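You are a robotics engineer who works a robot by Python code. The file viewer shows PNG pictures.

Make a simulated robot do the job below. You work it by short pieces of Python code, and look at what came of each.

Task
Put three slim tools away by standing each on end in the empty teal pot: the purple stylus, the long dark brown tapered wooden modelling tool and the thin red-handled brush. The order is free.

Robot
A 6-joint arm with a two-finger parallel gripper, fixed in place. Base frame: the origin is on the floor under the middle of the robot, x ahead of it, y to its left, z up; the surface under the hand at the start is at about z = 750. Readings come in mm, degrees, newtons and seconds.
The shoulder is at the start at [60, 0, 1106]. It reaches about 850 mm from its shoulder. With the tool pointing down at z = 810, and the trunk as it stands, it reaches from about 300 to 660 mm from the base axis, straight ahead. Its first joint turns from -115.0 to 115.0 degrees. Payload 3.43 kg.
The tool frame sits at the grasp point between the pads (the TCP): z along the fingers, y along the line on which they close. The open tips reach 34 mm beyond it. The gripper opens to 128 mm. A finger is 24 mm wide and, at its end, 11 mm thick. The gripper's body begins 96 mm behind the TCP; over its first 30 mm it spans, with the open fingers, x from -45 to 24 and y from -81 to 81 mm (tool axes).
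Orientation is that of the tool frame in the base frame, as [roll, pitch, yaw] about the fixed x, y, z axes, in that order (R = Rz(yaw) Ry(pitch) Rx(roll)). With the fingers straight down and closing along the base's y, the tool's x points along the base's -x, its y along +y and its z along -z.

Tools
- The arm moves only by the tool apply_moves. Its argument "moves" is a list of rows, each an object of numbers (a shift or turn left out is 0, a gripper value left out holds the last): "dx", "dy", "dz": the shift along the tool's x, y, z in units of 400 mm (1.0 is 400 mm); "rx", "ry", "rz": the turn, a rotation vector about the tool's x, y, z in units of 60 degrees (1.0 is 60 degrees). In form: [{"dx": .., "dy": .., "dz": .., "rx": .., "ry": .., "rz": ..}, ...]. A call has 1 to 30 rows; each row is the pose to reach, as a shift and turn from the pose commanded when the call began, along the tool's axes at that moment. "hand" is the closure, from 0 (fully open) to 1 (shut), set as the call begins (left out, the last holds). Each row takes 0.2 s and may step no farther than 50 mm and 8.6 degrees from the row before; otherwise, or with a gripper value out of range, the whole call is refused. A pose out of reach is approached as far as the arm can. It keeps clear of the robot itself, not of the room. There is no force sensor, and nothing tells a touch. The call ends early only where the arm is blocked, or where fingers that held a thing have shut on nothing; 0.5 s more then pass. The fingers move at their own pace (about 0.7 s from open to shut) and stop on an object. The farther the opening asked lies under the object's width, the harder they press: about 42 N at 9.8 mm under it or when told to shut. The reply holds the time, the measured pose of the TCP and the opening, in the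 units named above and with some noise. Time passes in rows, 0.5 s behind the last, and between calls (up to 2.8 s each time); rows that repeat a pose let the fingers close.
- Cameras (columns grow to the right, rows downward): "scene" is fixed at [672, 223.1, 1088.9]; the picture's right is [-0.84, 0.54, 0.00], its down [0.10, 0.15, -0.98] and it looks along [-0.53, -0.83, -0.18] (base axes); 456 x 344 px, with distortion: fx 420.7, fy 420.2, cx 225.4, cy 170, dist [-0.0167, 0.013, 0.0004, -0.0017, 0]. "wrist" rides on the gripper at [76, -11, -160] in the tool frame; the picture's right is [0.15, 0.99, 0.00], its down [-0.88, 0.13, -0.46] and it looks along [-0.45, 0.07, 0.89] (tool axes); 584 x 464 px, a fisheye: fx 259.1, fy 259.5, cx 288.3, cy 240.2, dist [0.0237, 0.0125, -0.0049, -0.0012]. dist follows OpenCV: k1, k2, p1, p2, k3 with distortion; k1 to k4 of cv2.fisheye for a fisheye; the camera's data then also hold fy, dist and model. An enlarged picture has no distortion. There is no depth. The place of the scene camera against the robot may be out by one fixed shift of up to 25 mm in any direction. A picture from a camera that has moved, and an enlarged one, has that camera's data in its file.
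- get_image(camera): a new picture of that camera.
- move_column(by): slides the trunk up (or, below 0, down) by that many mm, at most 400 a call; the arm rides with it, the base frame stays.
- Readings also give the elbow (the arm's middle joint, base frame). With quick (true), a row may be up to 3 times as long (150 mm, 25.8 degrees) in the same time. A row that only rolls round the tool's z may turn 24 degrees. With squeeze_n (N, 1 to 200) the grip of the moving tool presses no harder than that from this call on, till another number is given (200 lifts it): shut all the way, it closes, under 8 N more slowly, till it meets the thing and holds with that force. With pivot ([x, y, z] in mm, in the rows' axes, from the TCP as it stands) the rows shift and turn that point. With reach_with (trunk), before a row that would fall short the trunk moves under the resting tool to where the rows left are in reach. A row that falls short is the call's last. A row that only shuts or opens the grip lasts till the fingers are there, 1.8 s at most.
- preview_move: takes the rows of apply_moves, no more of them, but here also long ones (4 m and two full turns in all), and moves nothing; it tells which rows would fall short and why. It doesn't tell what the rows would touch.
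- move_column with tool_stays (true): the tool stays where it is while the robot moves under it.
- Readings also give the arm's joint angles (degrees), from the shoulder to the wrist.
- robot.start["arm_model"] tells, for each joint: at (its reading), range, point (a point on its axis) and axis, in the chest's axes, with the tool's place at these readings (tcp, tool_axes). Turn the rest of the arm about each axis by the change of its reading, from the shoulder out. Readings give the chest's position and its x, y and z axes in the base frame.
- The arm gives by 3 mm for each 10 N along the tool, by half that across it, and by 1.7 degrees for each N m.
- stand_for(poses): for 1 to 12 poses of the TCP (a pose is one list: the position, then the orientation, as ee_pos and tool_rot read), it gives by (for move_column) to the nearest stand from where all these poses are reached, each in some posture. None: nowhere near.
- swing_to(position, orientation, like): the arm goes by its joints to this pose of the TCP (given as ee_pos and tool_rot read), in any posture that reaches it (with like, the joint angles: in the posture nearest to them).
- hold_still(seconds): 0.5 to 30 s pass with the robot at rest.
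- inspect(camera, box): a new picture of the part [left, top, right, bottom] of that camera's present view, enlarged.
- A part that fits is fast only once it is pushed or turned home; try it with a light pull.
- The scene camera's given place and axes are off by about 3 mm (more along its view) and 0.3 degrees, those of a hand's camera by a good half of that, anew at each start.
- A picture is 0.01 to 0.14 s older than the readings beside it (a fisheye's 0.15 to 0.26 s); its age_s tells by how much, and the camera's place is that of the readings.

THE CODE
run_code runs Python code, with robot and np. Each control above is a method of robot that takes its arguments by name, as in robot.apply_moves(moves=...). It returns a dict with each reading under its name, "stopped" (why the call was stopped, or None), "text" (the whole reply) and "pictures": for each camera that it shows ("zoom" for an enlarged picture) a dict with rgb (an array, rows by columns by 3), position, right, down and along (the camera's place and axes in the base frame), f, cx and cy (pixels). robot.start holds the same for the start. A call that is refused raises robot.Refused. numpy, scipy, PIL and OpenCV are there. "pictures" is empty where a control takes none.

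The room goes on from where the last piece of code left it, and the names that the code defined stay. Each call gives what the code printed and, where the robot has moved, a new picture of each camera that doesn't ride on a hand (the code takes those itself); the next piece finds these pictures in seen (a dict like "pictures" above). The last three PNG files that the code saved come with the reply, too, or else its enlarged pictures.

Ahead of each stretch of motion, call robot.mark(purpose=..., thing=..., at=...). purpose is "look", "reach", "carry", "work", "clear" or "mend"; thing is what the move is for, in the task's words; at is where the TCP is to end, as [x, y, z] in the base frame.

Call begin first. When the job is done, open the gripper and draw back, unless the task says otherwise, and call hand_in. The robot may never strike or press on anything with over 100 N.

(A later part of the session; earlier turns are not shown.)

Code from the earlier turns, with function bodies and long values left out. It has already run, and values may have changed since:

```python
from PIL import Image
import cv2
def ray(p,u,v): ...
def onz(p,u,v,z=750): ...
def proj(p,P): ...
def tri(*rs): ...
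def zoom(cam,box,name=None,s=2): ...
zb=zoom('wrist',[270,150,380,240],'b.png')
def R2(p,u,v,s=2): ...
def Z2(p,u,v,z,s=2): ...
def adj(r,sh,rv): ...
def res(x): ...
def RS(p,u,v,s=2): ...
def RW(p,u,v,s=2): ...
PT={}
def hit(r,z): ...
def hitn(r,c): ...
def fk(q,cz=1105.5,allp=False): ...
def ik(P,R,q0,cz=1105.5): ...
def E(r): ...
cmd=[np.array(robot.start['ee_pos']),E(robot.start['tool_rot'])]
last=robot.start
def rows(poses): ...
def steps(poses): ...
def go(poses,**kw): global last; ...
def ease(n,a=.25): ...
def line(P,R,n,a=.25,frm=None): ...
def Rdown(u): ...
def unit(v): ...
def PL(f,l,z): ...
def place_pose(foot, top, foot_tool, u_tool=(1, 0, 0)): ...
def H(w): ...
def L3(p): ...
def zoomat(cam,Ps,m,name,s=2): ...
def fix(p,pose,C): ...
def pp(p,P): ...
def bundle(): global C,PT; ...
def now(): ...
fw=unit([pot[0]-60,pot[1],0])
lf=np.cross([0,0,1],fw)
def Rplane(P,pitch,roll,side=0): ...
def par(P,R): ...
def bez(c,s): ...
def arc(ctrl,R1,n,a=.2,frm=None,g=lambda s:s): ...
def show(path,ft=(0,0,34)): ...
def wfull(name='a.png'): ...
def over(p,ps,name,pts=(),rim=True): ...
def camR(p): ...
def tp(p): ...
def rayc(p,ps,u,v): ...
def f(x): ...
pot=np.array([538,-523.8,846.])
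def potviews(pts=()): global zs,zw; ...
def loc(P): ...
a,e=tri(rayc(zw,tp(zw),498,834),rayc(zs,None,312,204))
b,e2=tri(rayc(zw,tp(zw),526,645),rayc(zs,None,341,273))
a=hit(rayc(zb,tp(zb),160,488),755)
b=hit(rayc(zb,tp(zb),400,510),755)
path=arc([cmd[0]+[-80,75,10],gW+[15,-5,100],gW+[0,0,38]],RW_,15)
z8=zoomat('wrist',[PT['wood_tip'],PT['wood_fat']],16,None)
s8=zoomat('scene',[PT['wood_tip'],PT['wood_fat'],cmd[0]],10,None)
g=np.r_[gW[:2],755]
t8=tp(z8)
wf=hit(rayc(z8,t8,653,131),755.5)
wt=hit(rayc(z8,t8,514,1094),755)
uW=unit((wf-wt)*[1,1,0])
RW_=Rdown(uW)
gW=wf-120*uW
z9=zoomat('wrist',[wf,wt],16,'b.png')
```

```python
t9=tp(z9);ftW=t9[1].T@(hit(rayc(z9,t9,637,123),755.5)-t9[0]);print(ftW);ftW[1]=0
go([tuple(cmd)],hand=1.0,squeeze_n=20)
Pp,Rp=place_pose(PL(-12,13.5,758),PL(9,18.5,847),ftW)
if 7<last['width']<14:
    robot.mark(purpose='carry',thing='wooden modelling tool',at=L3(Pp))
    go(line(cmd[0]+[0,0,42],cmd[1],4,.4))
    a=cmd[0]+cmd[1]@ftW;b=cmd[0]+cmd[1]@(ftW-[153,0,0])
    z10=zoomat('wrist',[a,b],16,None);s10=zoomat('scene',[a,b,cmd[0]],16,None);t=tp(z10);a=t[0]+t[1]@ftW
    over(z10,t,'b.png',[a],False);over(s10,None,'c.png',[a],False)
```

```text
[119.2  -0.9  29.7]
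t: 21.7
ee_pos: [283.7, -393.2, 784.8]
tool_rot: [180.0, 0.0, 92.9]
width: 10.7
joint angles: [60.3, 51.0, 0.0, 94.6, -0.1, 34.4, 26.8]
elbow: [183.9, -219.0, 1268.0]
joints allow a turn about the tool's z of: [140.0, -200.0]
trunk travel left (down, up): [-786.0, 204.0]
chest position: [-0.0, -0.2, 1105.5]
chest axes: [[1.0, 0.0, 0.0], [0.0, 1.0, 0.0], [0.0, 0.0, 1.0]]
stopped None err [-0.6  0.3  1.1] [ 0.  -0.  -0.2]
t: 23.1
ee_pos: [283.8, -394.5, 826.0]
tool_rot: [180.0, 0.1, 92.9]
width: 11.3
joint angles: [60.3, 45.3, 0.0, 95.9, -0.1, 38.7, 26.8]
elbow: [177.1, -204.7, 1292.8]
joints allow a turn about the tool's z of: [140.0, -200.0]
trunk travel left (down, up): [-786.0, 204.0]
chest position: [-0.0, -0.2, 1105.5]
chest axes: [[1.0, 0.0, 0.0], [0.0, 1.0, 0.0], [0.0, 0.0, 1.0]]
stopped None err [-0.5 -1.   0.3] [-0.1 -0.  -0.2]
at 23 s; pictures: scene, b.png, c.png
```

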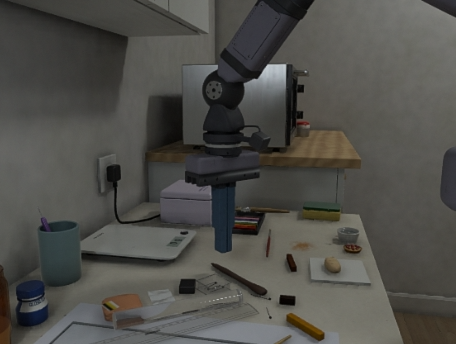

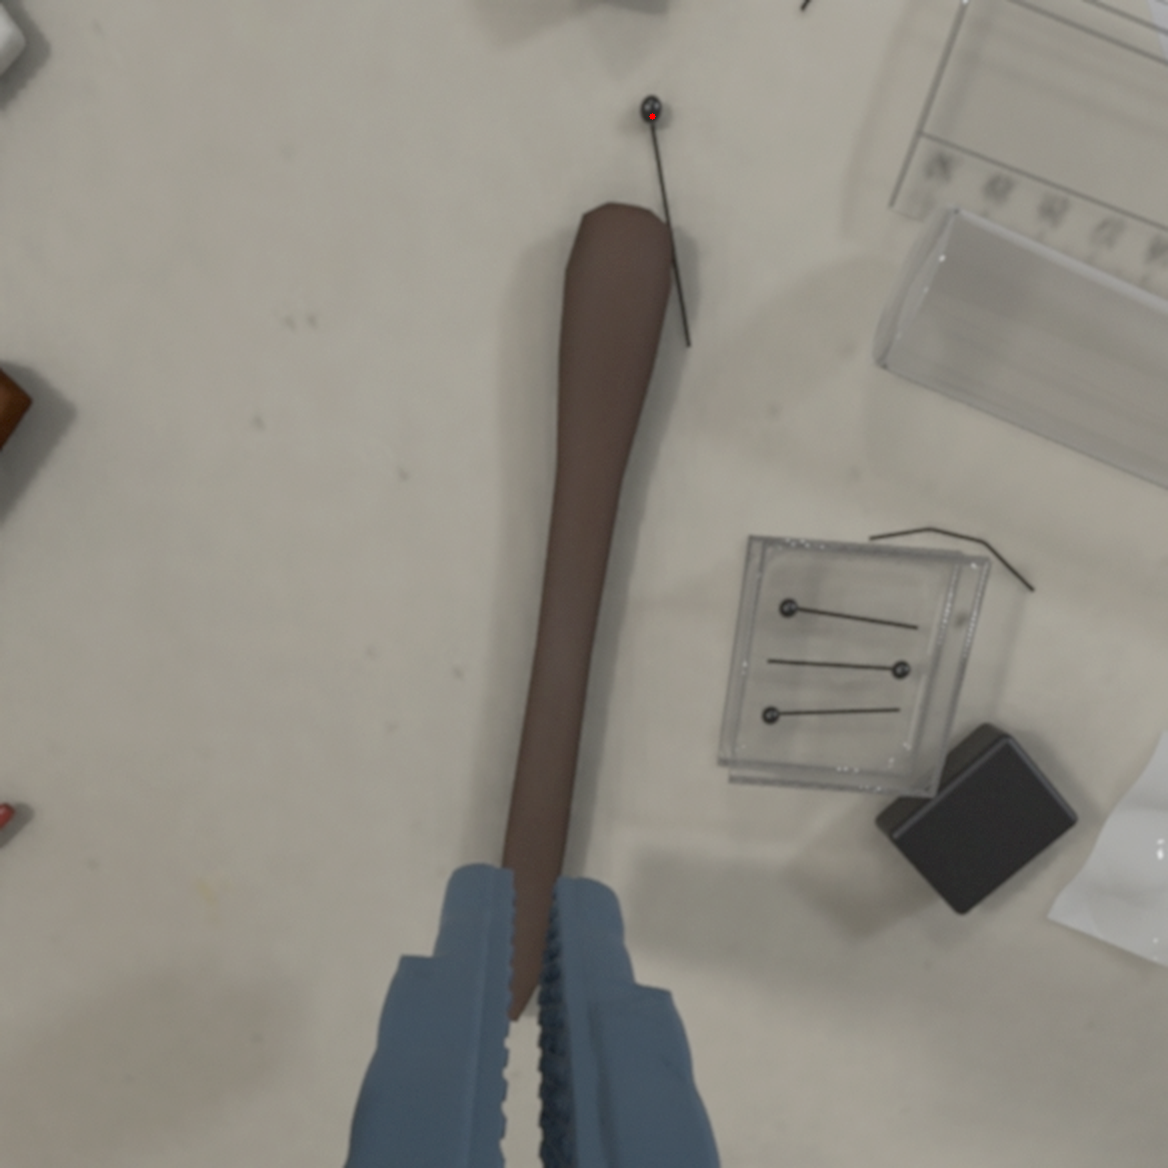

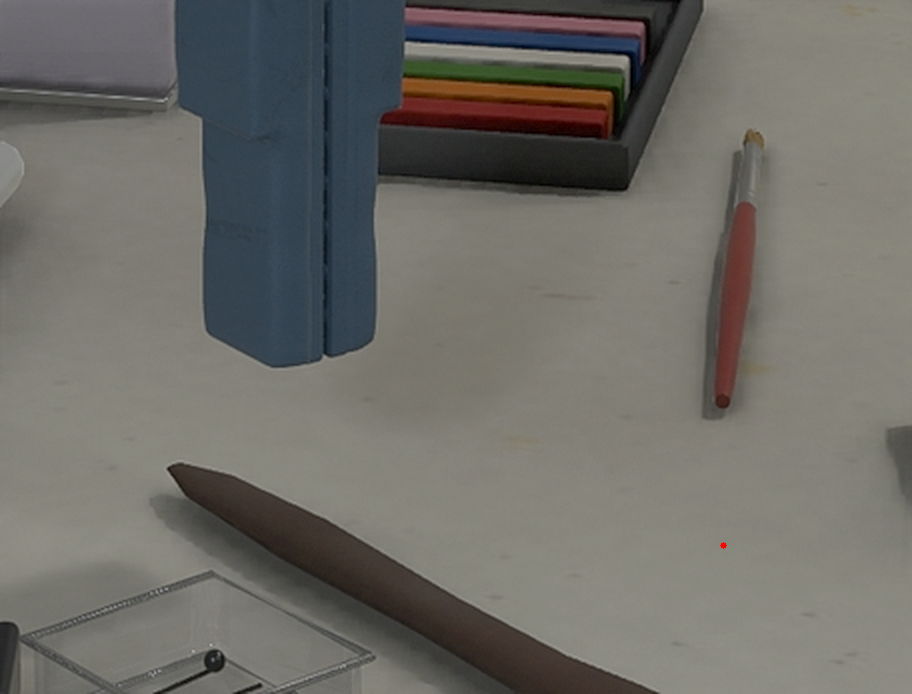

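```python
z11=zoomat('wrist',[wf,wt],16,'a.png');t=tp(z11);q=fix(z11,t,C)
def profile(p,t,a,b,z,test,name):
    q=fix(p,t,C);u=unit((b-a)*[1,1,0]);v=np.cross([0,0,1],u)
    ss=np.arange(-10,185,.2);ls=np.arange(-16,16,.1)
    G=np.r_[a[:2],z]+ss[None,:,None]*u+ls[:,None,None]*v
    c=G-q['position'];zz=c@q['along']
    im=cv2.remap(p['rgb'],(q['cx']+q['f']*(c@q['right'])/zz).astype('f4'),(q['cy']+q['f']*(c@q['down'])/zz).astype('f4'),cv2.INTER_CUBIC)
    Image.fromarray(im).save(name);m=test(im.astype(int))
    w=m.sum(0)*.1;cc=(m*ls[:,None]).sum(0)/np.maximum(m.sum(0),1)
    return ss,w,cc,u,v
tst=lambda im:(im[...,1]<85)&(im[...,0]>im[...,1]+6)
for p in (z8,z11):
    ss,w,cc,u,v=profile(p,tp(p),wf,wt,755.5,tst,'b.png')
    print([(int(round(s)),round(float(a),1),round(float(c),1)) for s,a,c in list(zip(ss,w,cc))[50:860:25]],ss[w>3].min(),ss[w>3].max(),(ss*w*w).sum()/(w*w).sum(),(ss*w).sum()/w.sum())
s11=zoomat('scene',[wf,wt],4,'c.png')
print(robot.preview_move(moves=[{'dz':0.01}]).keys())
```

```text
[(0, 0.6, 0.6), (5, 16.2, 0.7), (10, 18.2, 0.7), (15, 17.3, 0.7), (20, 17.0, 0.6), (25, 16.1, 0.5), (30, 14.6, 0.5), (35, 13.9, 0.5), (40, 12.5, 0.4), (45, 12.0, 0.3), (50, 11.9, 0.4), (55, 11.5, 0.3), (60, 11.5, 0.3), (65, 11.1, 0.2), (70, 10.9, 0.4), (75, 10.7, 0.3), (80, 11.1, 0.3), (85, 11.5, 0.1), (90, 11.9, 0.2), (95, 11.8, 0.0), (100, 11.8, -0.0), (105, 12.3, -0.3), (110, 12.5, 0.1), (115, 12.3, -0.2), (120, 12.4, -0.1), (125, 12.2, -0.1), (130, 12.0, -0.4), (135, 12.2, -0.4), (140, 11.5, -0.2), (145, 9.0, 0.1), (150, 5.8, -0.2), (155, 0.0, 0.0), (160, 0.0, 0.0)] 0.19999999999996376 153.19999999999942 64.35496182890387 70.50187248611097
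[(0, 0.0, 0.0), (5, 11.1, 0.1), (10, 16.7, 0.1), (15, 18.1, -0.1), (20, 17.6, -0.3), (25, 16.9, -0.1), (30, 15.7, -0.2), (35, 14.5, -0.1), (40, 13.1, -0.1), (45, 12.2, -0.2), (50, 12.0, -0.1), (55, 11.9, -0.1), (60, 11.5, -0.1), (65, 11.9, -0.0), (70, 10.9, -0.1), (75, 11.1, -0.1), (80, 11.2, -0.1), (85, 11.5, -0.1), (90, 11.6, -0.0), (95, 11.5, -0.3), (100, 11.8, -0.2), (105, 12.3, 0.1), (110, 12.3, 0.1), (115, 12.7, -0.0), (120, 12.4, 0.2), (125, 7.2, 1.2), (130, 6.6, 1.7), (135, 6.0, 1.9), (140, 5.3, 2.2), (145, 5.0, 2.5), (150, 3.1, 2.2), (155, 2.3, 1.3), (160, 0.0, 0.0)] 3.799999999999951 150.99999999999943 58.68688706943322 67.44172480418332
dict_keys(['stopped', 'text', 'every row is in reach', 'pictures'])
at 23 s; pictures: scene, a.png, b.png, c.png
```

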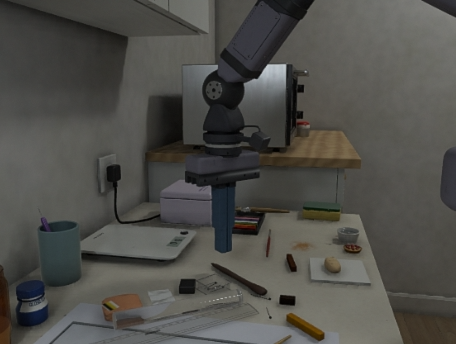

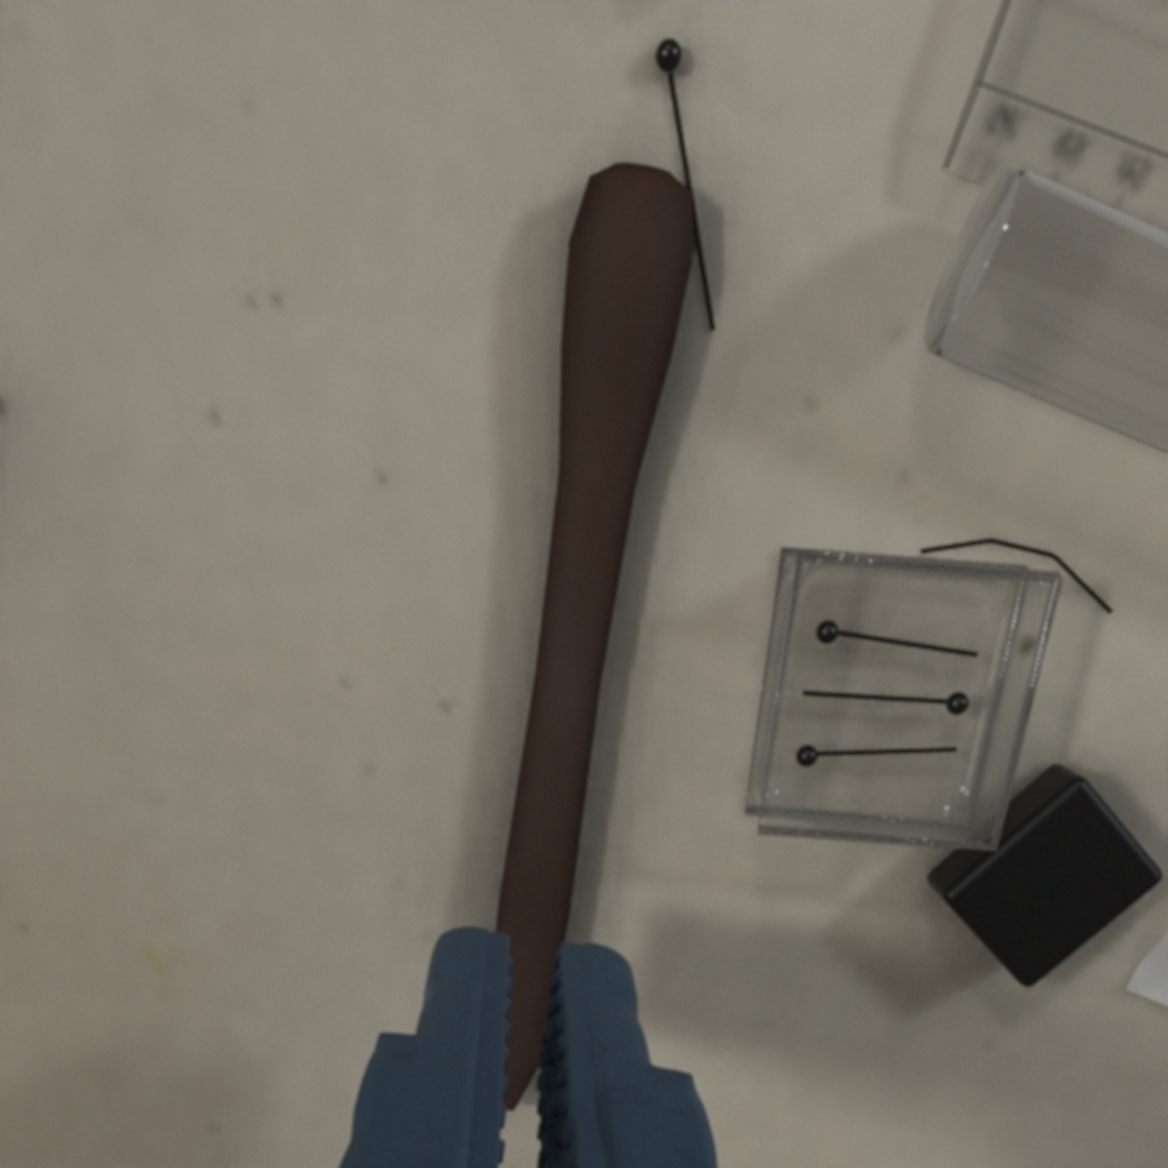

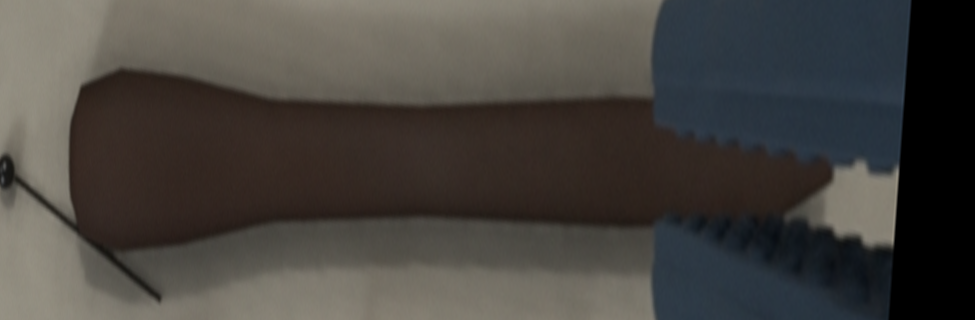

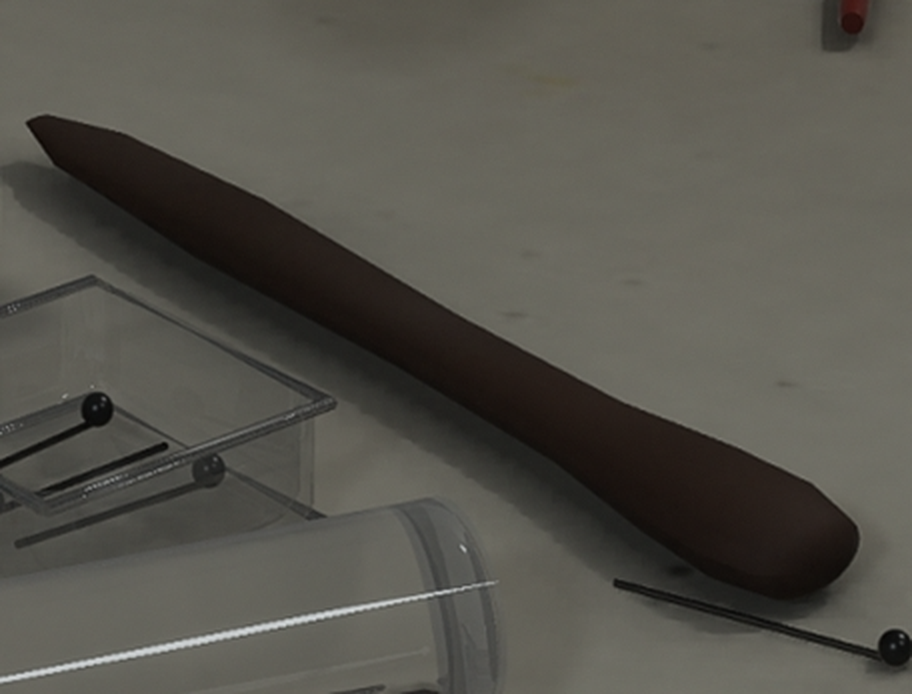

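```python
wf2=wf-3.7*uW;wt2=wt-3.7*uW
gW=wf2-106*uW;gW[2]=784
robot.mark(purpose='mend',thing='wooden modelling tool',at=L3(gW))
go(line(gW-[.2,.5,1.3],RW_,6,.45),hand=H(24),squeeze_n=200)
z9=zoomat('wrist',[wf2,wt2],16,'b.png')
s9=zoomat('scene',[gW-[0,0,30]],25,'c.png')
t9=tp(z9);print(t9[0])
```

```text
t: 25.0
ee_pos: [284.5, -383.5, 782.9]
tool_rot: [180.0, 0.2, 92.9]
width: 23.8
joint angles: [59.7, 50.0, 0.0, 97.1, -0.2, 32.8, 27.5]
elbow: [189.0, -215.7, 1269.6]
joints allow a turn about the tool's z of: [140.0, -200.0]
trunk travel left (down, up): [-786.0, 204.0]
chest position: [-0.1, -0.1, 1105.5]
chest axes: [[1.0, 0.0, 0.0001], [0.0, 1.0, -0.0001], [-0.0001, 0.0001, 1.0]]
stopped None err [ 0.2 -0.2  0.2] [-0.2 -0.  -0.2]
[ 284.2 -383.1  783.2]
at 25 s; pictures: scene, b.png, c.png
```

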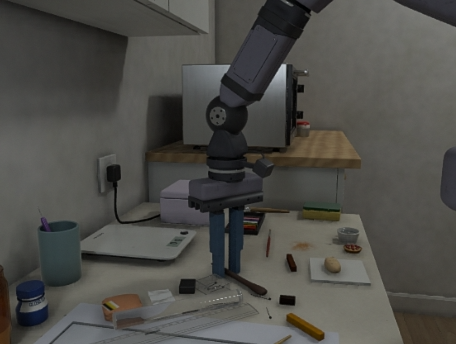

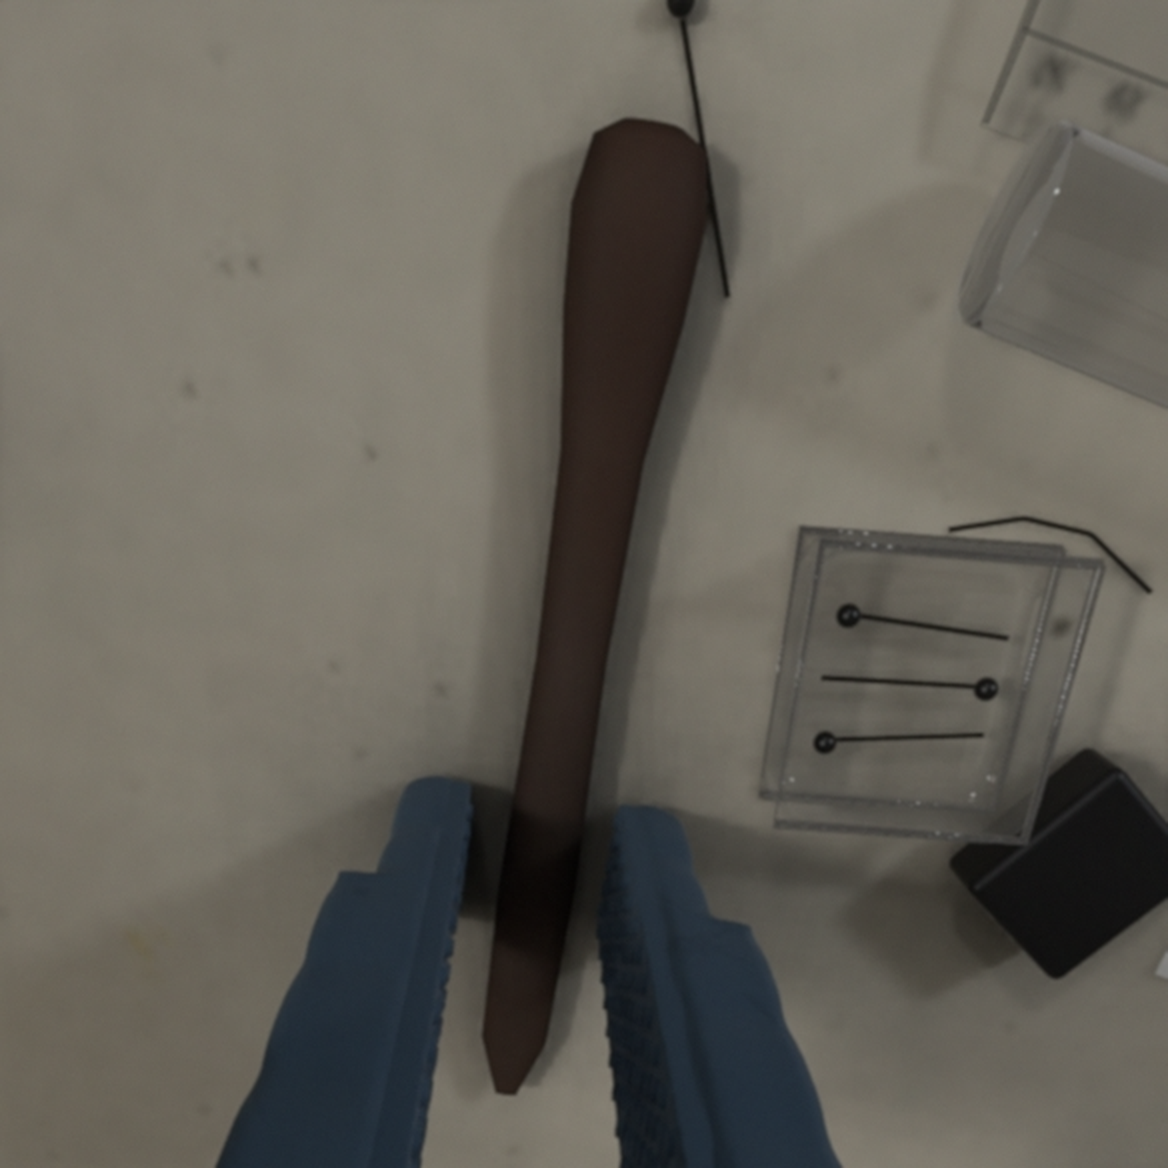

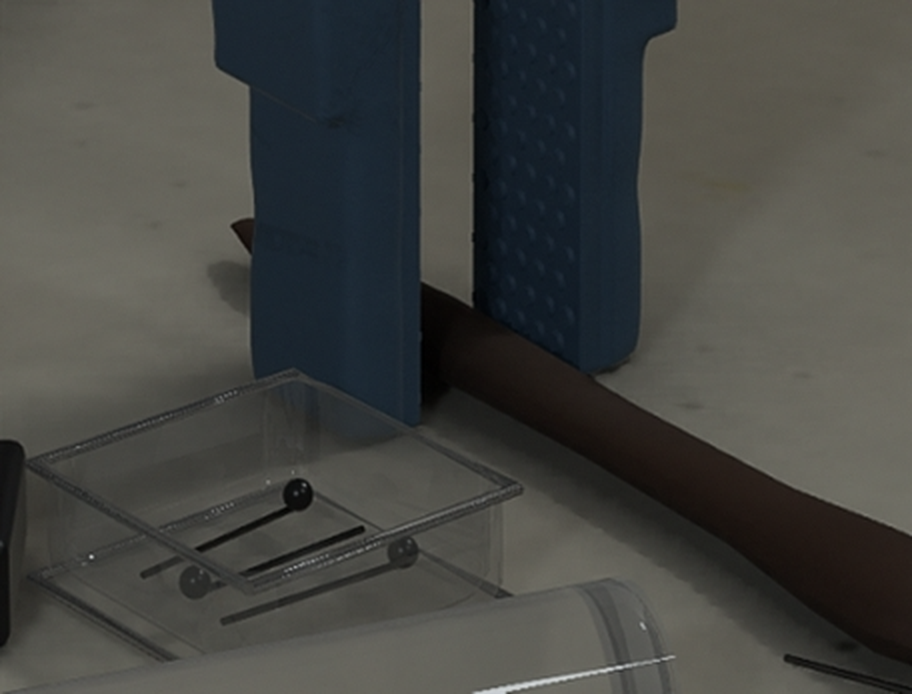

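```python
robot.mark(purpose='mend',thing='wooden modelling tool',at=L3(gW))
go([tuple(cmd)],hand=1.0)
z12=zoomat('wrist',[wf2,wt2],16,'b.png')
s12=zoomat('scene',[wf,wt],4,'c.png')
```

```text
t: 25.6
ee_pos: [284.6, -383.8, 782.9]
tool_rot: [180.0, 0.1, 92.9]
width: 10.3
joint angles: [59.7, 50.1, 0.0, 97.0, -0.1, 32.8, 27.4]
elbow: [189.0, -215.7, 1269.6]
joints allow a turn about the tool's z of: [140.0, -200.0]
trunk travel left (down, up): [-786.0, 204.0]
chest position: [-0.1, -0.0, 1105.5]
chest axes: [[1.0, 0.0, 0.0001], [0.0, 1.0, -0.0002], [-0.0001, 0.0002, 1.0]]
stopped None err [ 0.3 -0.5  0.2] [-0.1 -0.  -0.2]
at 26 s; pictures: scene, b.png, c.png
```

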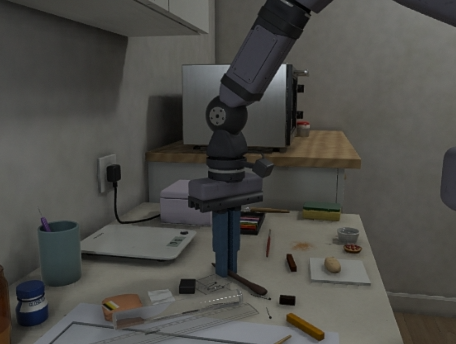

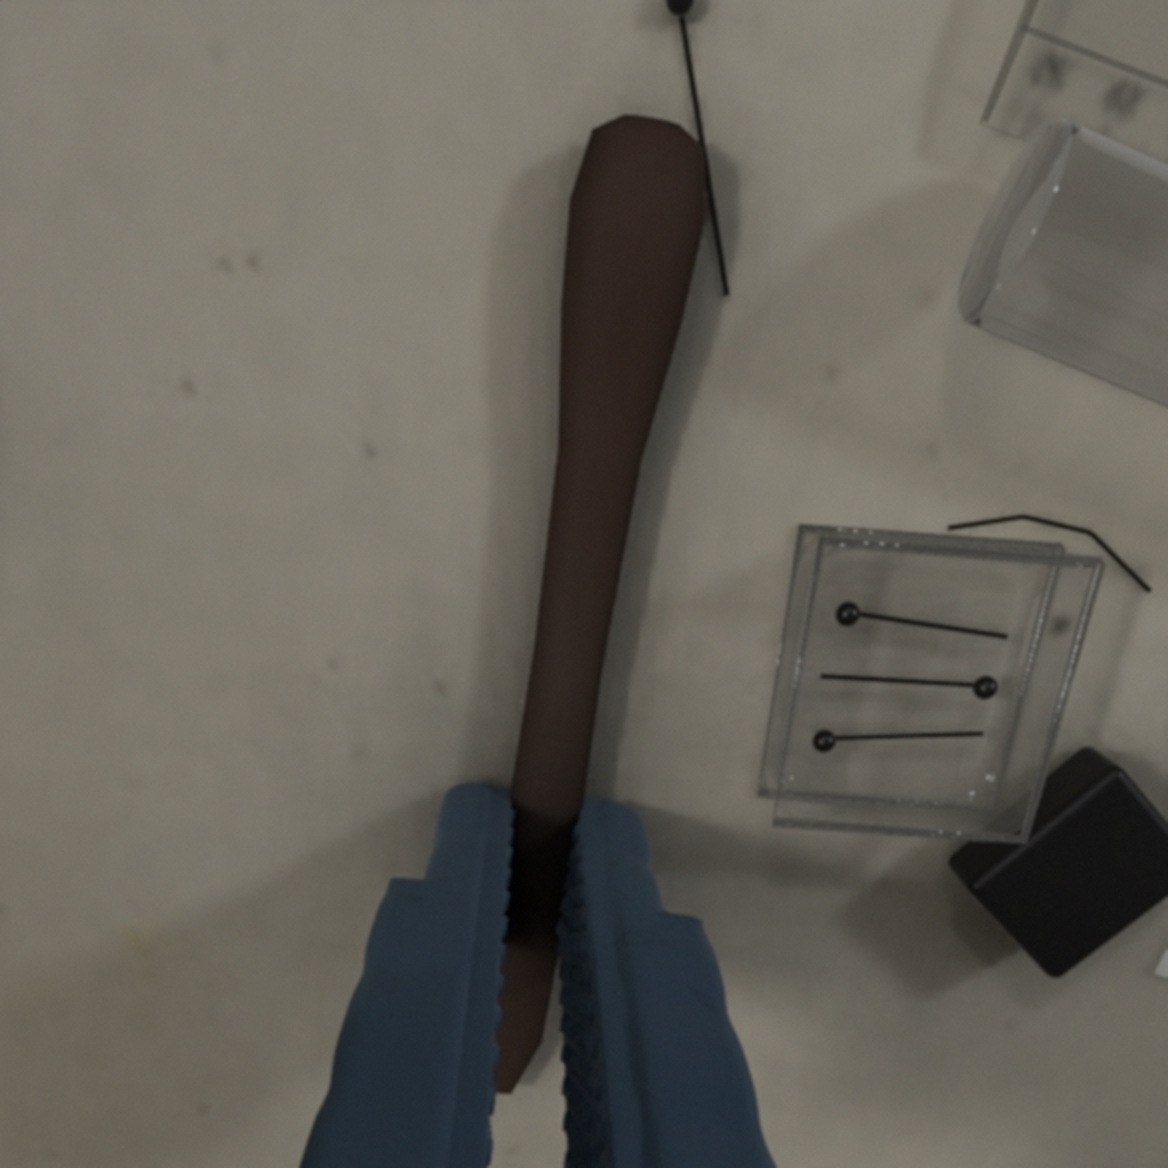

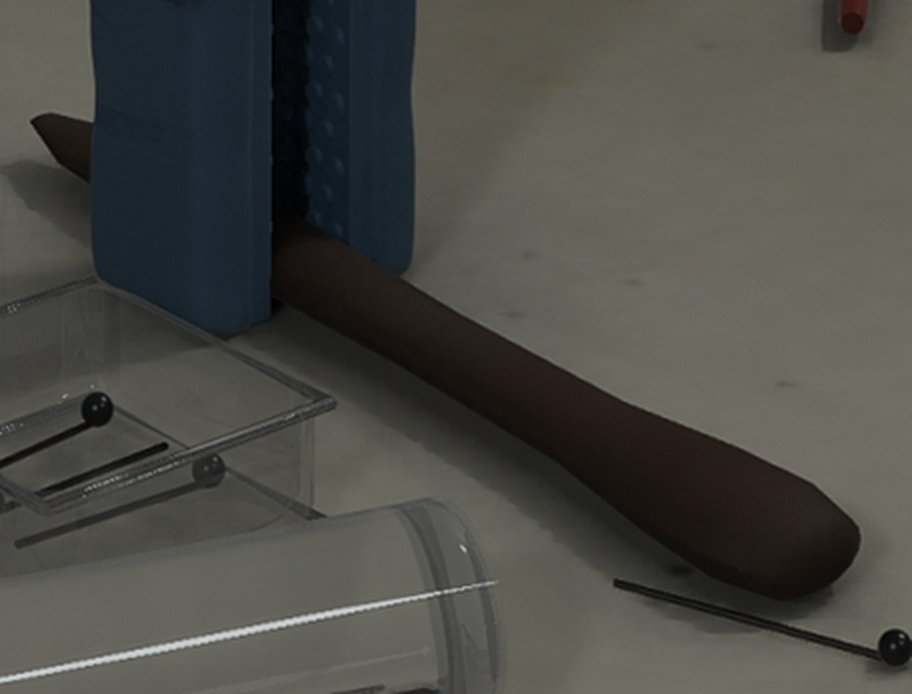

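```python
t9=tp(z12);ftW=t9[1].T@(hit(rayc(z12,t9,648,115),755.5)-t9[0]);print(ftW)
Pp,Rp=place_pose(PL(-13,12.5,759),PL(7,15,847),ftW)
robot.mark(purpose='carry',thing='wooden modelling tool',at=L3(Pp))
go(line(cmd[0]+[0,0,20],cmd[1],4,.4))
def heldviews(ft,Ln):
    global z10,s10
    a=cmd[0]+cmd[1]@ft;b=cmd[0]+cmd[1]@(ft-[Ln,0,0])
    z10=zoomat('wrist',[a,b],16,None);s10=zoomat('scene',[a,b,cmd[0]],16,None);t=tp(z10);a=t[0]+t[1]@ft
    over(z10,t,'b.png',[a],False);over(s10,None,'c.png',[a],False)
heldviews(ftW,153)
```

```text
[106.5  -0.5  27.4]
t: 26.8
ee_pos: [283.6, -383.6, 803.8]
tool_rot: [180.0, 0.1, 92.9]
width: 10.3
joint angles: [59.6, 47.1, 0.0, 97.9, -0.1, 34.9, 27.5]
elbow: [180.4, -210.0, 1281.3]
joints allow a turn about the tool's z of: [140.0, -200.0]
trunk travel left (down, up): [-786.0, 204.0]
chest position: [-0.0, -0.2, 1105.5]
chest axes: [[1.0, 0.0, 0.0], [0.0, 1.0, 0.0], [0.0, 0.0, 1.0]]
stopped None err [-0.7 -0.3  1.1] [-0.1 -0.  -0.2]
at 27 s; pictures: scene, b.png, c.png
```

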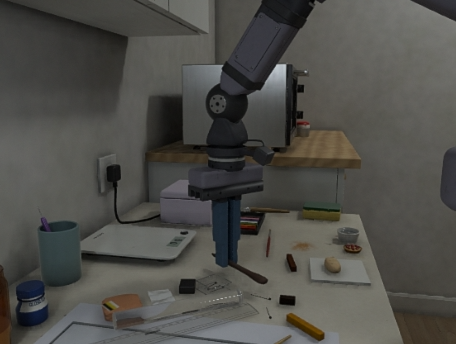

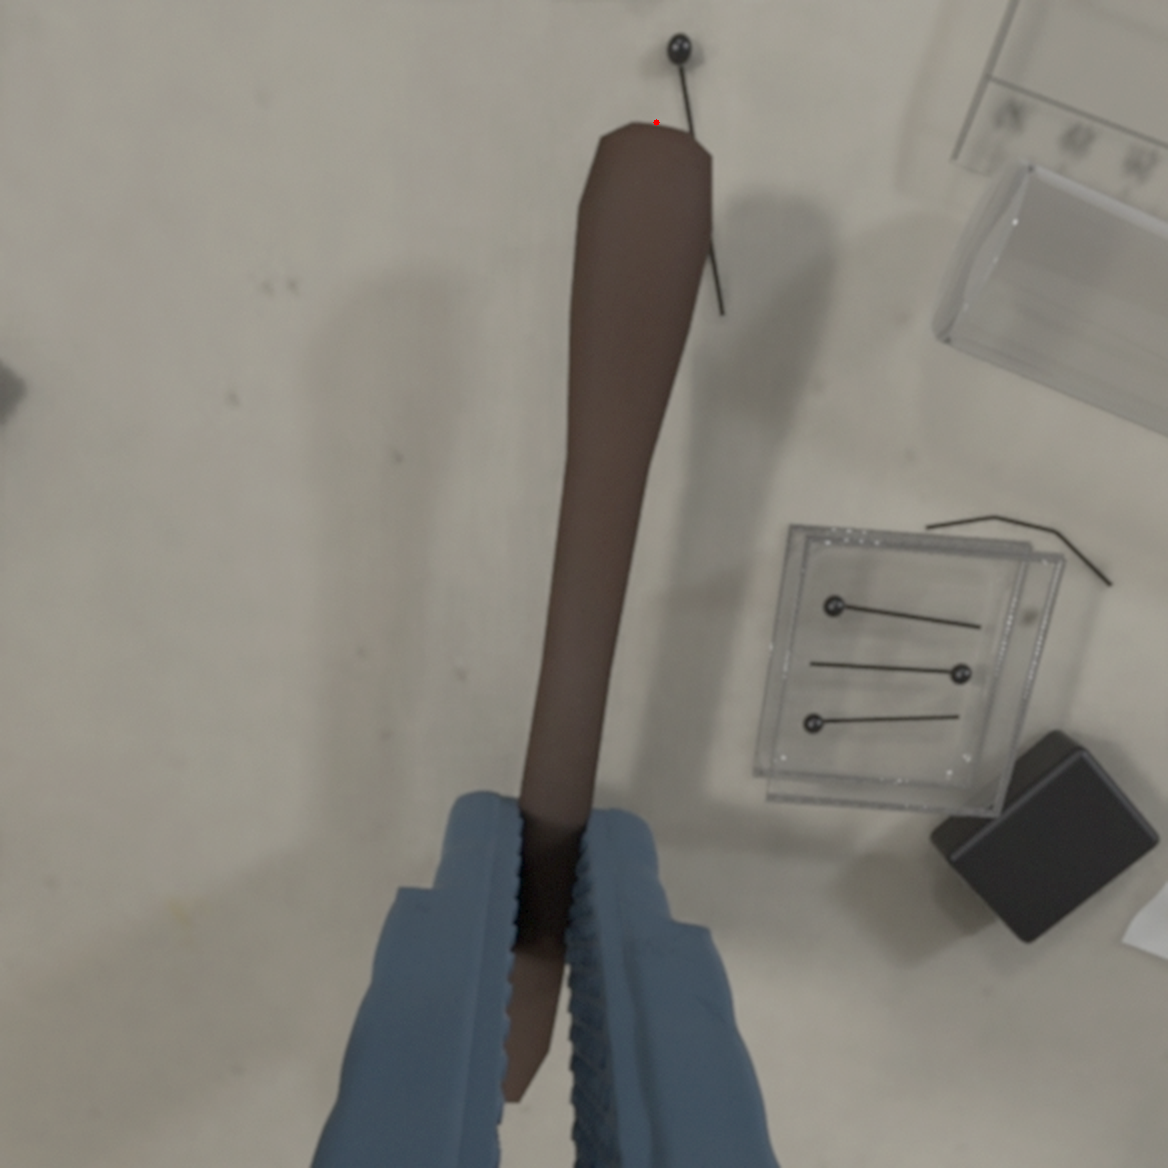

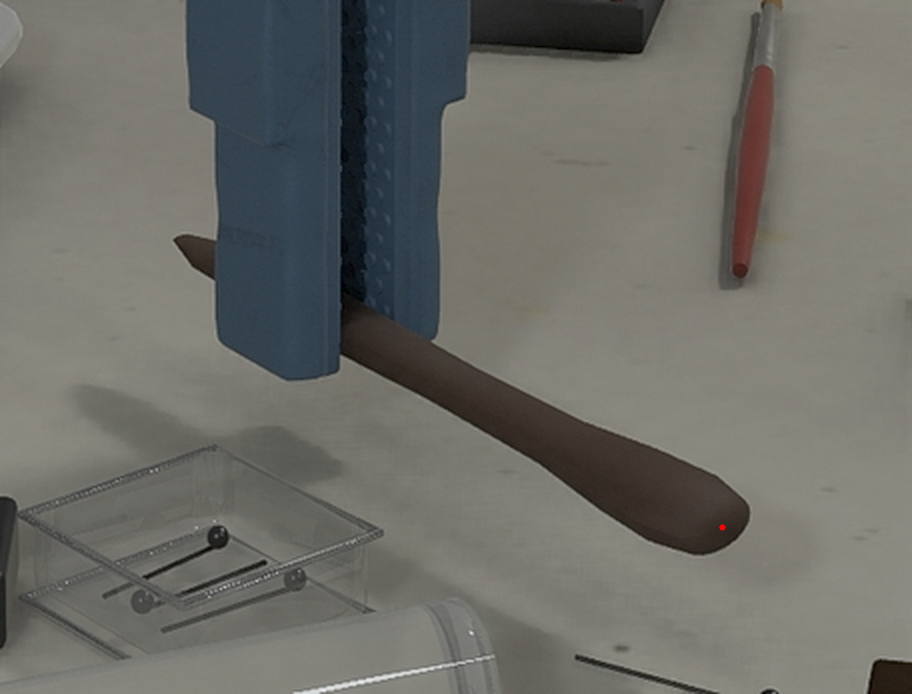

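```python
Pp,Rp=place_pose(PL(-12.5,12.5,759.5),PL(7.5,14.5,847),ftW)
Ph=Pp+[0,0,105]
path=arc([cmd[0]+[10,0,80],Ph+[-95,45,8],Ph],Rp,18)
show(path,ftW)
assert steps(path)[:,1].max()<8.5
robot.mark(purpose='carry',thing='wooden modelling tool',at=L3(Pp))
go(path)
potviews([cmd[0]+cmd[1]@ftW])
```

```text
[ 284.7 -383.3  805. ] pt [ 278.1 -277.3  776.4] n 473 wr 469 1056 [59.6 46.4 98.8  0.  34.1 27. ] [2.3 0.8] 0.0
[ 286.1 -383.6  812. ] pt [ 278.3 -278.7  779.7] n 475 wr 461 1063 [ 59.5  44.4 101.4  -0.   31.3  26.2] [7.2 2.4] 0.0
[ 290.  -384.9  823.9] pt [ 280.2 -282.3  785.4] n 481 wr 449 1073 [ 59.1  41.2 105.1  -0.   27.   24.8] [12.5  4.1] 0.0
[ 298.  -388.1  840.3] pt [ 285.6 -289.3  793.4] n 492 wr 435 1086 [ 58.5  37.5 109.2  -0.   21.5  23. ] [18.5  5.7] 0.0
[ 309.5 -393.1  857.6] pt [ 294.6 -299.3  802. ] n 507 wr 425 1097 [ 57.6  34.2 112.5  -0.   16.2  21. ] [21.4  6.1] 0.0
[ 323.8 -399.6  874.6] pt [ 306.8 -311.7  810.7] n 524 wr 417 1106 [ 56.6  31.8 114.7  -0.   11.1  19.1] [23.2  6.1] 0.0
[ 340.5 -407.4  891.1] pt [ 322.  -326.2  819.2] n 544 wr 414 1113 [ 55.4  30.1 116.   -0.1   6.1  17.1] [24.7  6.1] 0.0
[ 359.2 -416.2  906.8] pt [ 339.8 -342.5  827.5] n 567 wr 413 1117 [ 54.3  29.3 116.5  -0.4   1.1  15.5] [26.   6.1] 0.0
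[ 379.5 -425.9  921.6] pt [ 360.  -360.4  835.4] n 591 wr 415 1118 [ 53.1  29.2 116.3   0.1  -4.   13. ] [26.9  6.1] 0.0
[ 401.1 -436.3  935. ] pt [ 382.2 -379.5  842.7] n 616 wr 419 1116 [ 52.   30.  115.4   0.1  -9.3  11.1] [27.4  6.1] 0.0
[ 423.5 -447.1  947. ] pt [ 406.1 -399.5  849.3] n 641 wr 426 1111 [ 50.9  31.5 113.9   0.  -14.7   9.2] [27.6  6.1] 0.0
[ 446.3 -458.1  957.1] pt [ 431.2 -420.1  855. ] n 667 wr 436 1102 [ 49.9  33.9 111.7   0.  -20.2   7.2] [27.3  6. ] 0.0
[ 469.2 -469.2  965.2] pt [ 456.9 -440.9  859.6] n 693 wr 447 1091 [ 48.9  36.9 109.    0.  -25.8   5.3] [26.7  6. ] 0.0
[ 491.8 -480.1  971. ] pt [ 483.  -461.8  862.9] n 718 wr 459 1076 [ 48.   40.6 105.6   0.  -31.5   3.3] [25.7  5.9] 0.0
[ 512.6 -490.1  974.2] pt [ 507.6 -481.3  864.6] n 741 wr 473 1058 [ 47.3  44.8 101.7   0.  -36.9   1.4] [23.3  5.6] 0.0
[ 527.2 -497.1  974.9] pt [ 525.1 -495.3  864.9] n 757 wr 483 1044 [ 46.8  48.2  98.4   0.  -40.7   0.1] [16.2  4. ] 0.0
[ 535.7 -501.1  974.6] pt [ 535.4 -503.4  864.7] n 766 wr 489 1034 [ 46.5  50.4  96.2   0.  -43.   -0.7] [9.4 2.4] 0.0
[ 538.5 -502.4  974.4] pt [ 538.8 -506.1  864.5] n 769 wr 491 1030 [ 46.4  51.2  95.5   0.  -43.8  -1. ] [3.1 0.8] 0.0
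every row is in reach
t: 30.9
ee_pos: [538.4, -502.9, 977.7]
tool_rot: [-176.2, 77.0, 137.6]
width: 10.3
joint angles: [46.7, 51.0, 0.0, 95.5, -0.7, -43.6, -0.5]
elbow: [232.8, -181.1, 1261.8]
joints allow a turn about the tool's z of: [170.0, -170.0]
trunk travel left (down, up): [-786.0, 204.0]
chest position: [-0.0, -0.1, 1105.5]
chest axes: [[1.0, 0.0, 0.0], [0.0, 1.0, -0.0001], [0.0, 0.0001, 1.0]]
stopped None err [-0.1 -0.5  3.3] [ 0.1 -0.   0.1]
at 31 s; pictures: scene, b.png, c.png
```

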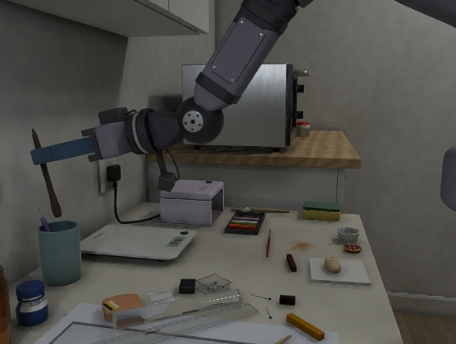

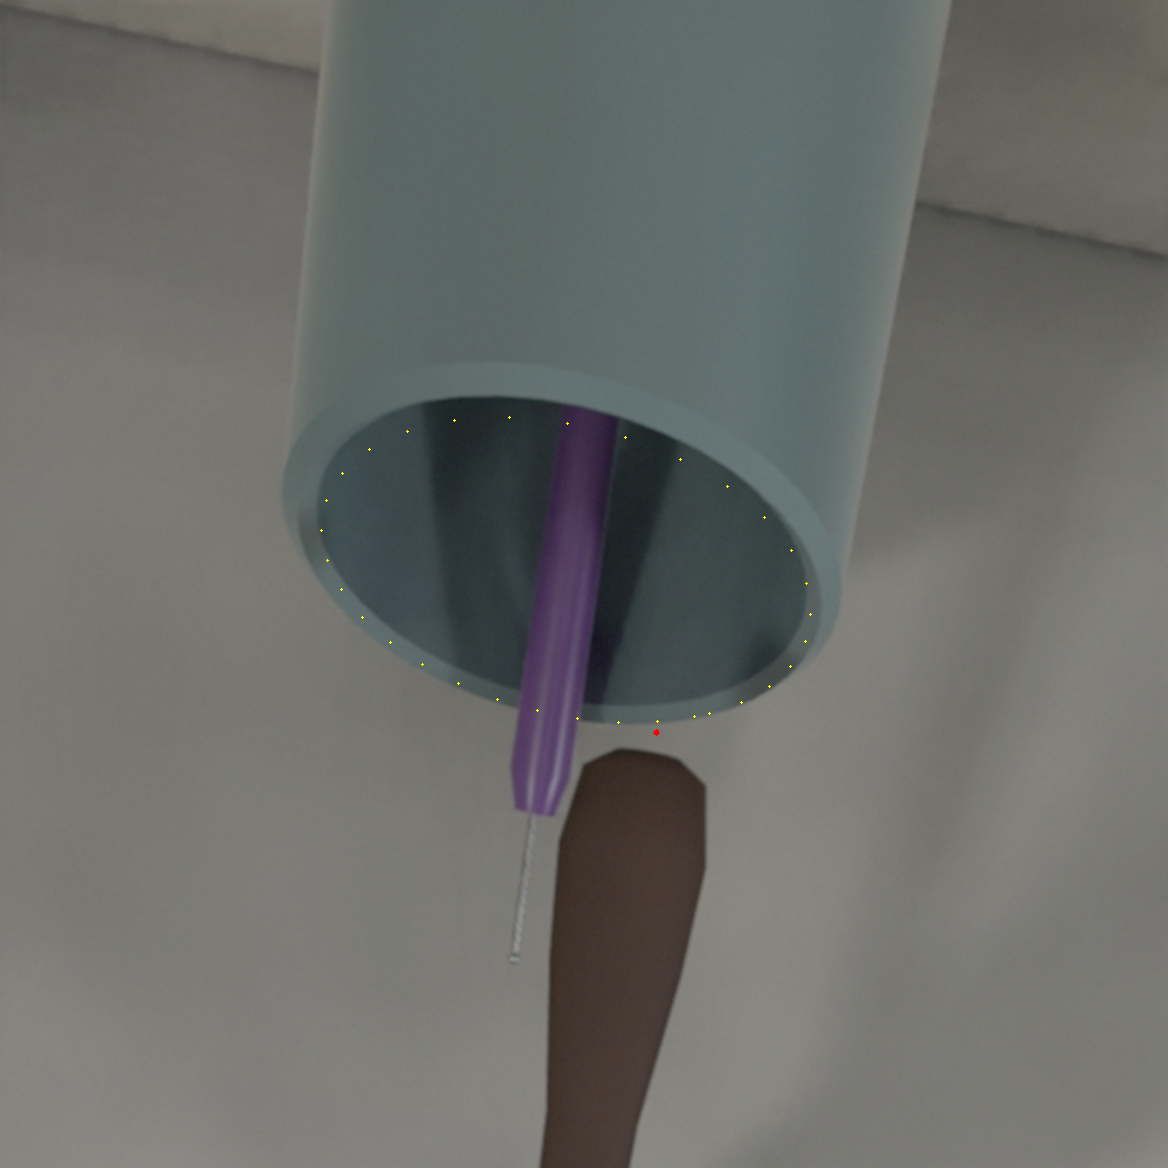

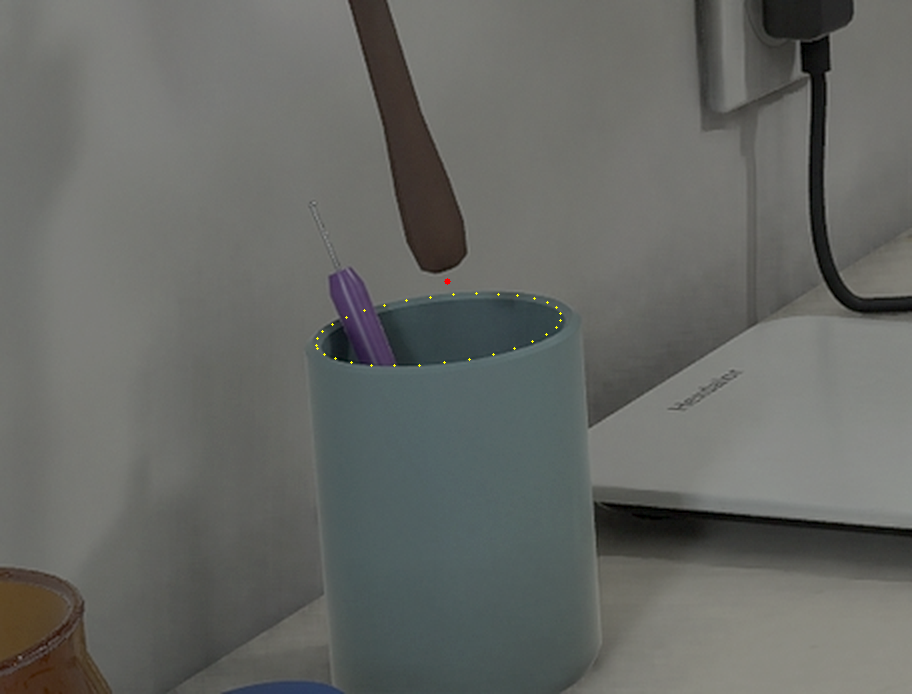

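```python
a,e=tri(rayc(zw,tp(zw),648,752),rayc(zs,None,438,269));print(loc(a),e,tp(zw)[0]-cmd[0])
Pp2=Pp+1.5*lf-1*fw+[0,0,-.5]
robot.mark(purpose='carry',thing='wooden modelling tool',at=L3(Pp2))
go(line(Pp2,Rp,9,.4))
potviews()
```

```text
[-10.1  12.1 866.6] [0.8, 0.8] [-1.  -0.5  2.1]
t: 32.9
ee_pos: [538.6, -499.3, 868.3]
tool_rot: [-176.3, 77.0, 137.6]
width: 10.3
joint angles: [46.3, 67.9, 0.0, 87.1, -0.2, -52.1, -0.8]
elbow: [262.4, -206.8, 1186.7]
joints allow a turn about the tool's z of: [170.0, -170.0]
trunk travel left (down, up): [-786.0, 204.0]
chest position: [0.1, -0.3, 1105.5]
chest axes: [[1.0, 0.0, -0.0001], [0.0, 1.0, 0.0001], [0.0001, -0.0001, 1.0]]
stopped None err [-0.3  1.3 -0.6] [ 0.2 -0.1  0.2]
at 33 s; pictures: scene, b.png, c.png
```

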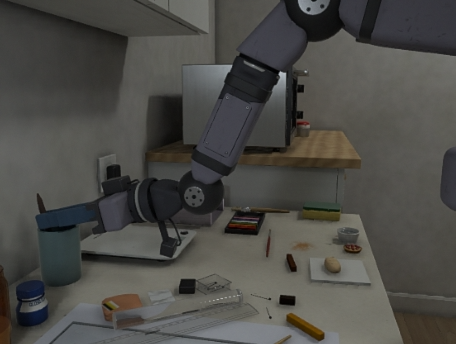

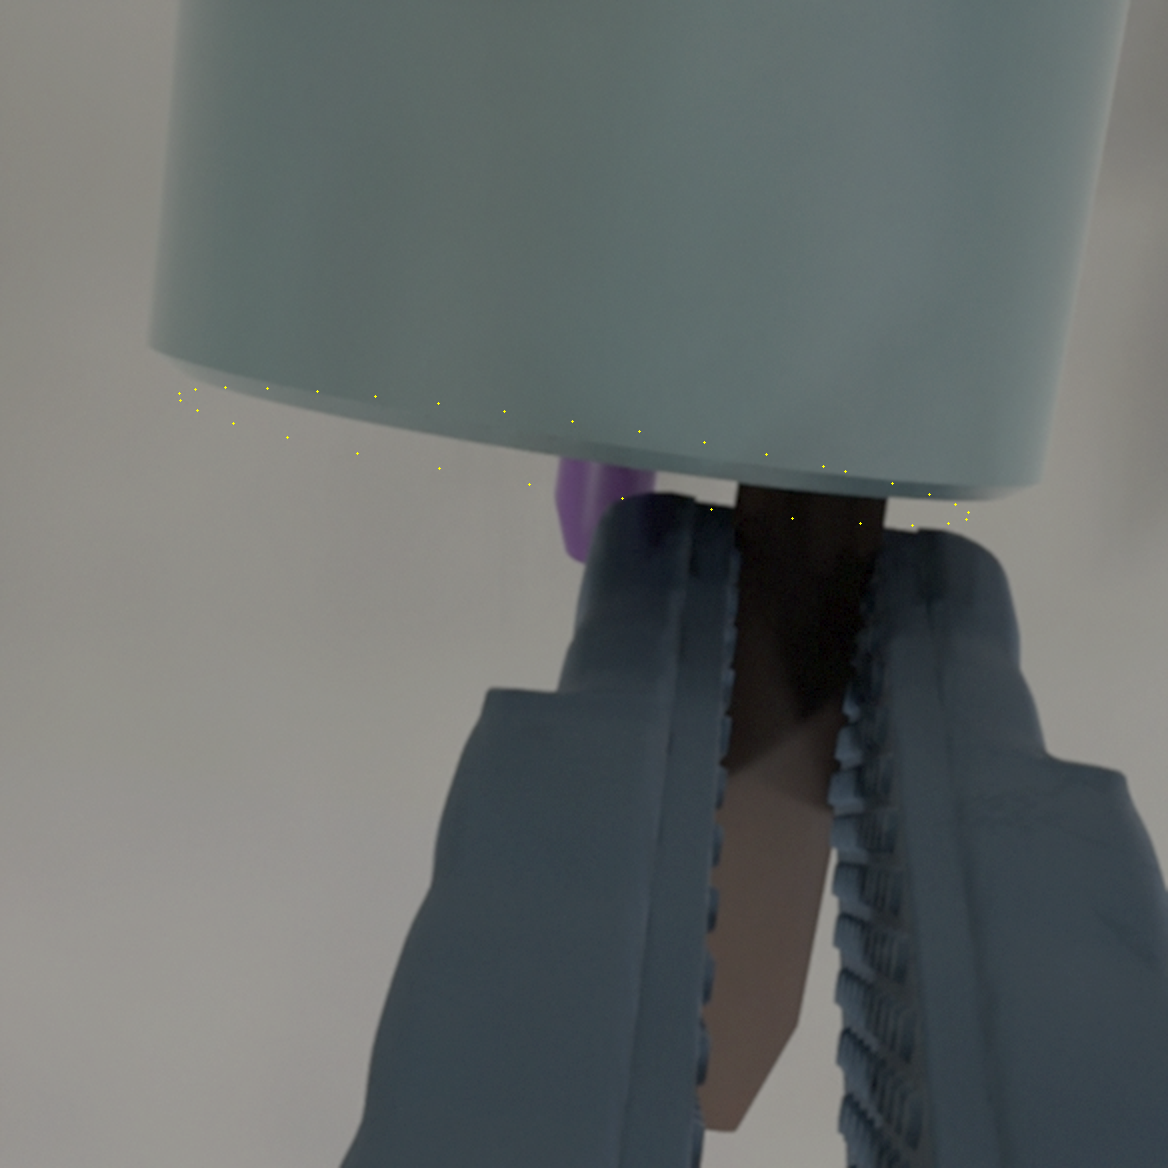

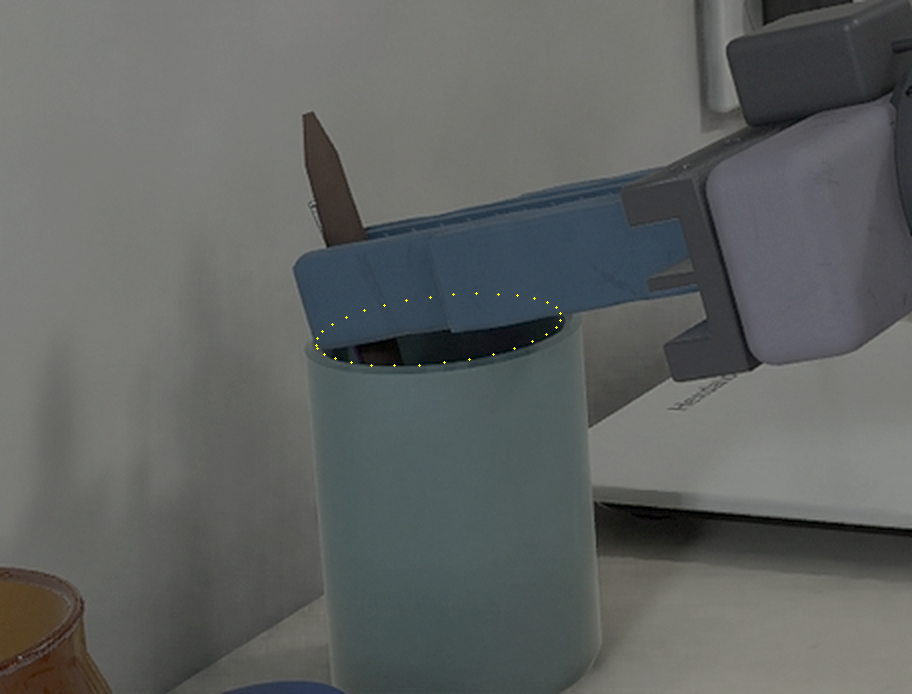

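```python
Pb=cmd[0]-45*cmd[1][:,2]+[0,0,10]
robot.mark(purpose='clear',thing='wooden modelling tool',at=L3(Pb))
go([tuple(cmd)]+line(Pb,cmd[1],4,.4),hand=H(23))
potviews()
```

```text
t: 34.6
ee_pos: [508.2, -467.9, 889.9]
tool_rot: [-176.2, 77.0, 137.6]
width: 23.5
joint angles: [46.3, 60.2, 0.0, 101.5, -0.2, -58.7, -0.8]
elbow: [249.8, -198.7, 1225.3]
joints allow a turn about the tool's z of: [170.0, -170.0]
trunk travel left (down, up): [-786.0, 204.0]
chest position: [-0.0, -0.2, 1105.5]
chest axes: [[1.0, 0.0, 0.0], [0.0, 1.0, 0.0], [0.0, 0.0, 1.0]]
stopped None err [-0.5  1.   0.9] [ 0.1 -0.   0.1]
at 35 s; pictures: scene, b.png, c.png
```

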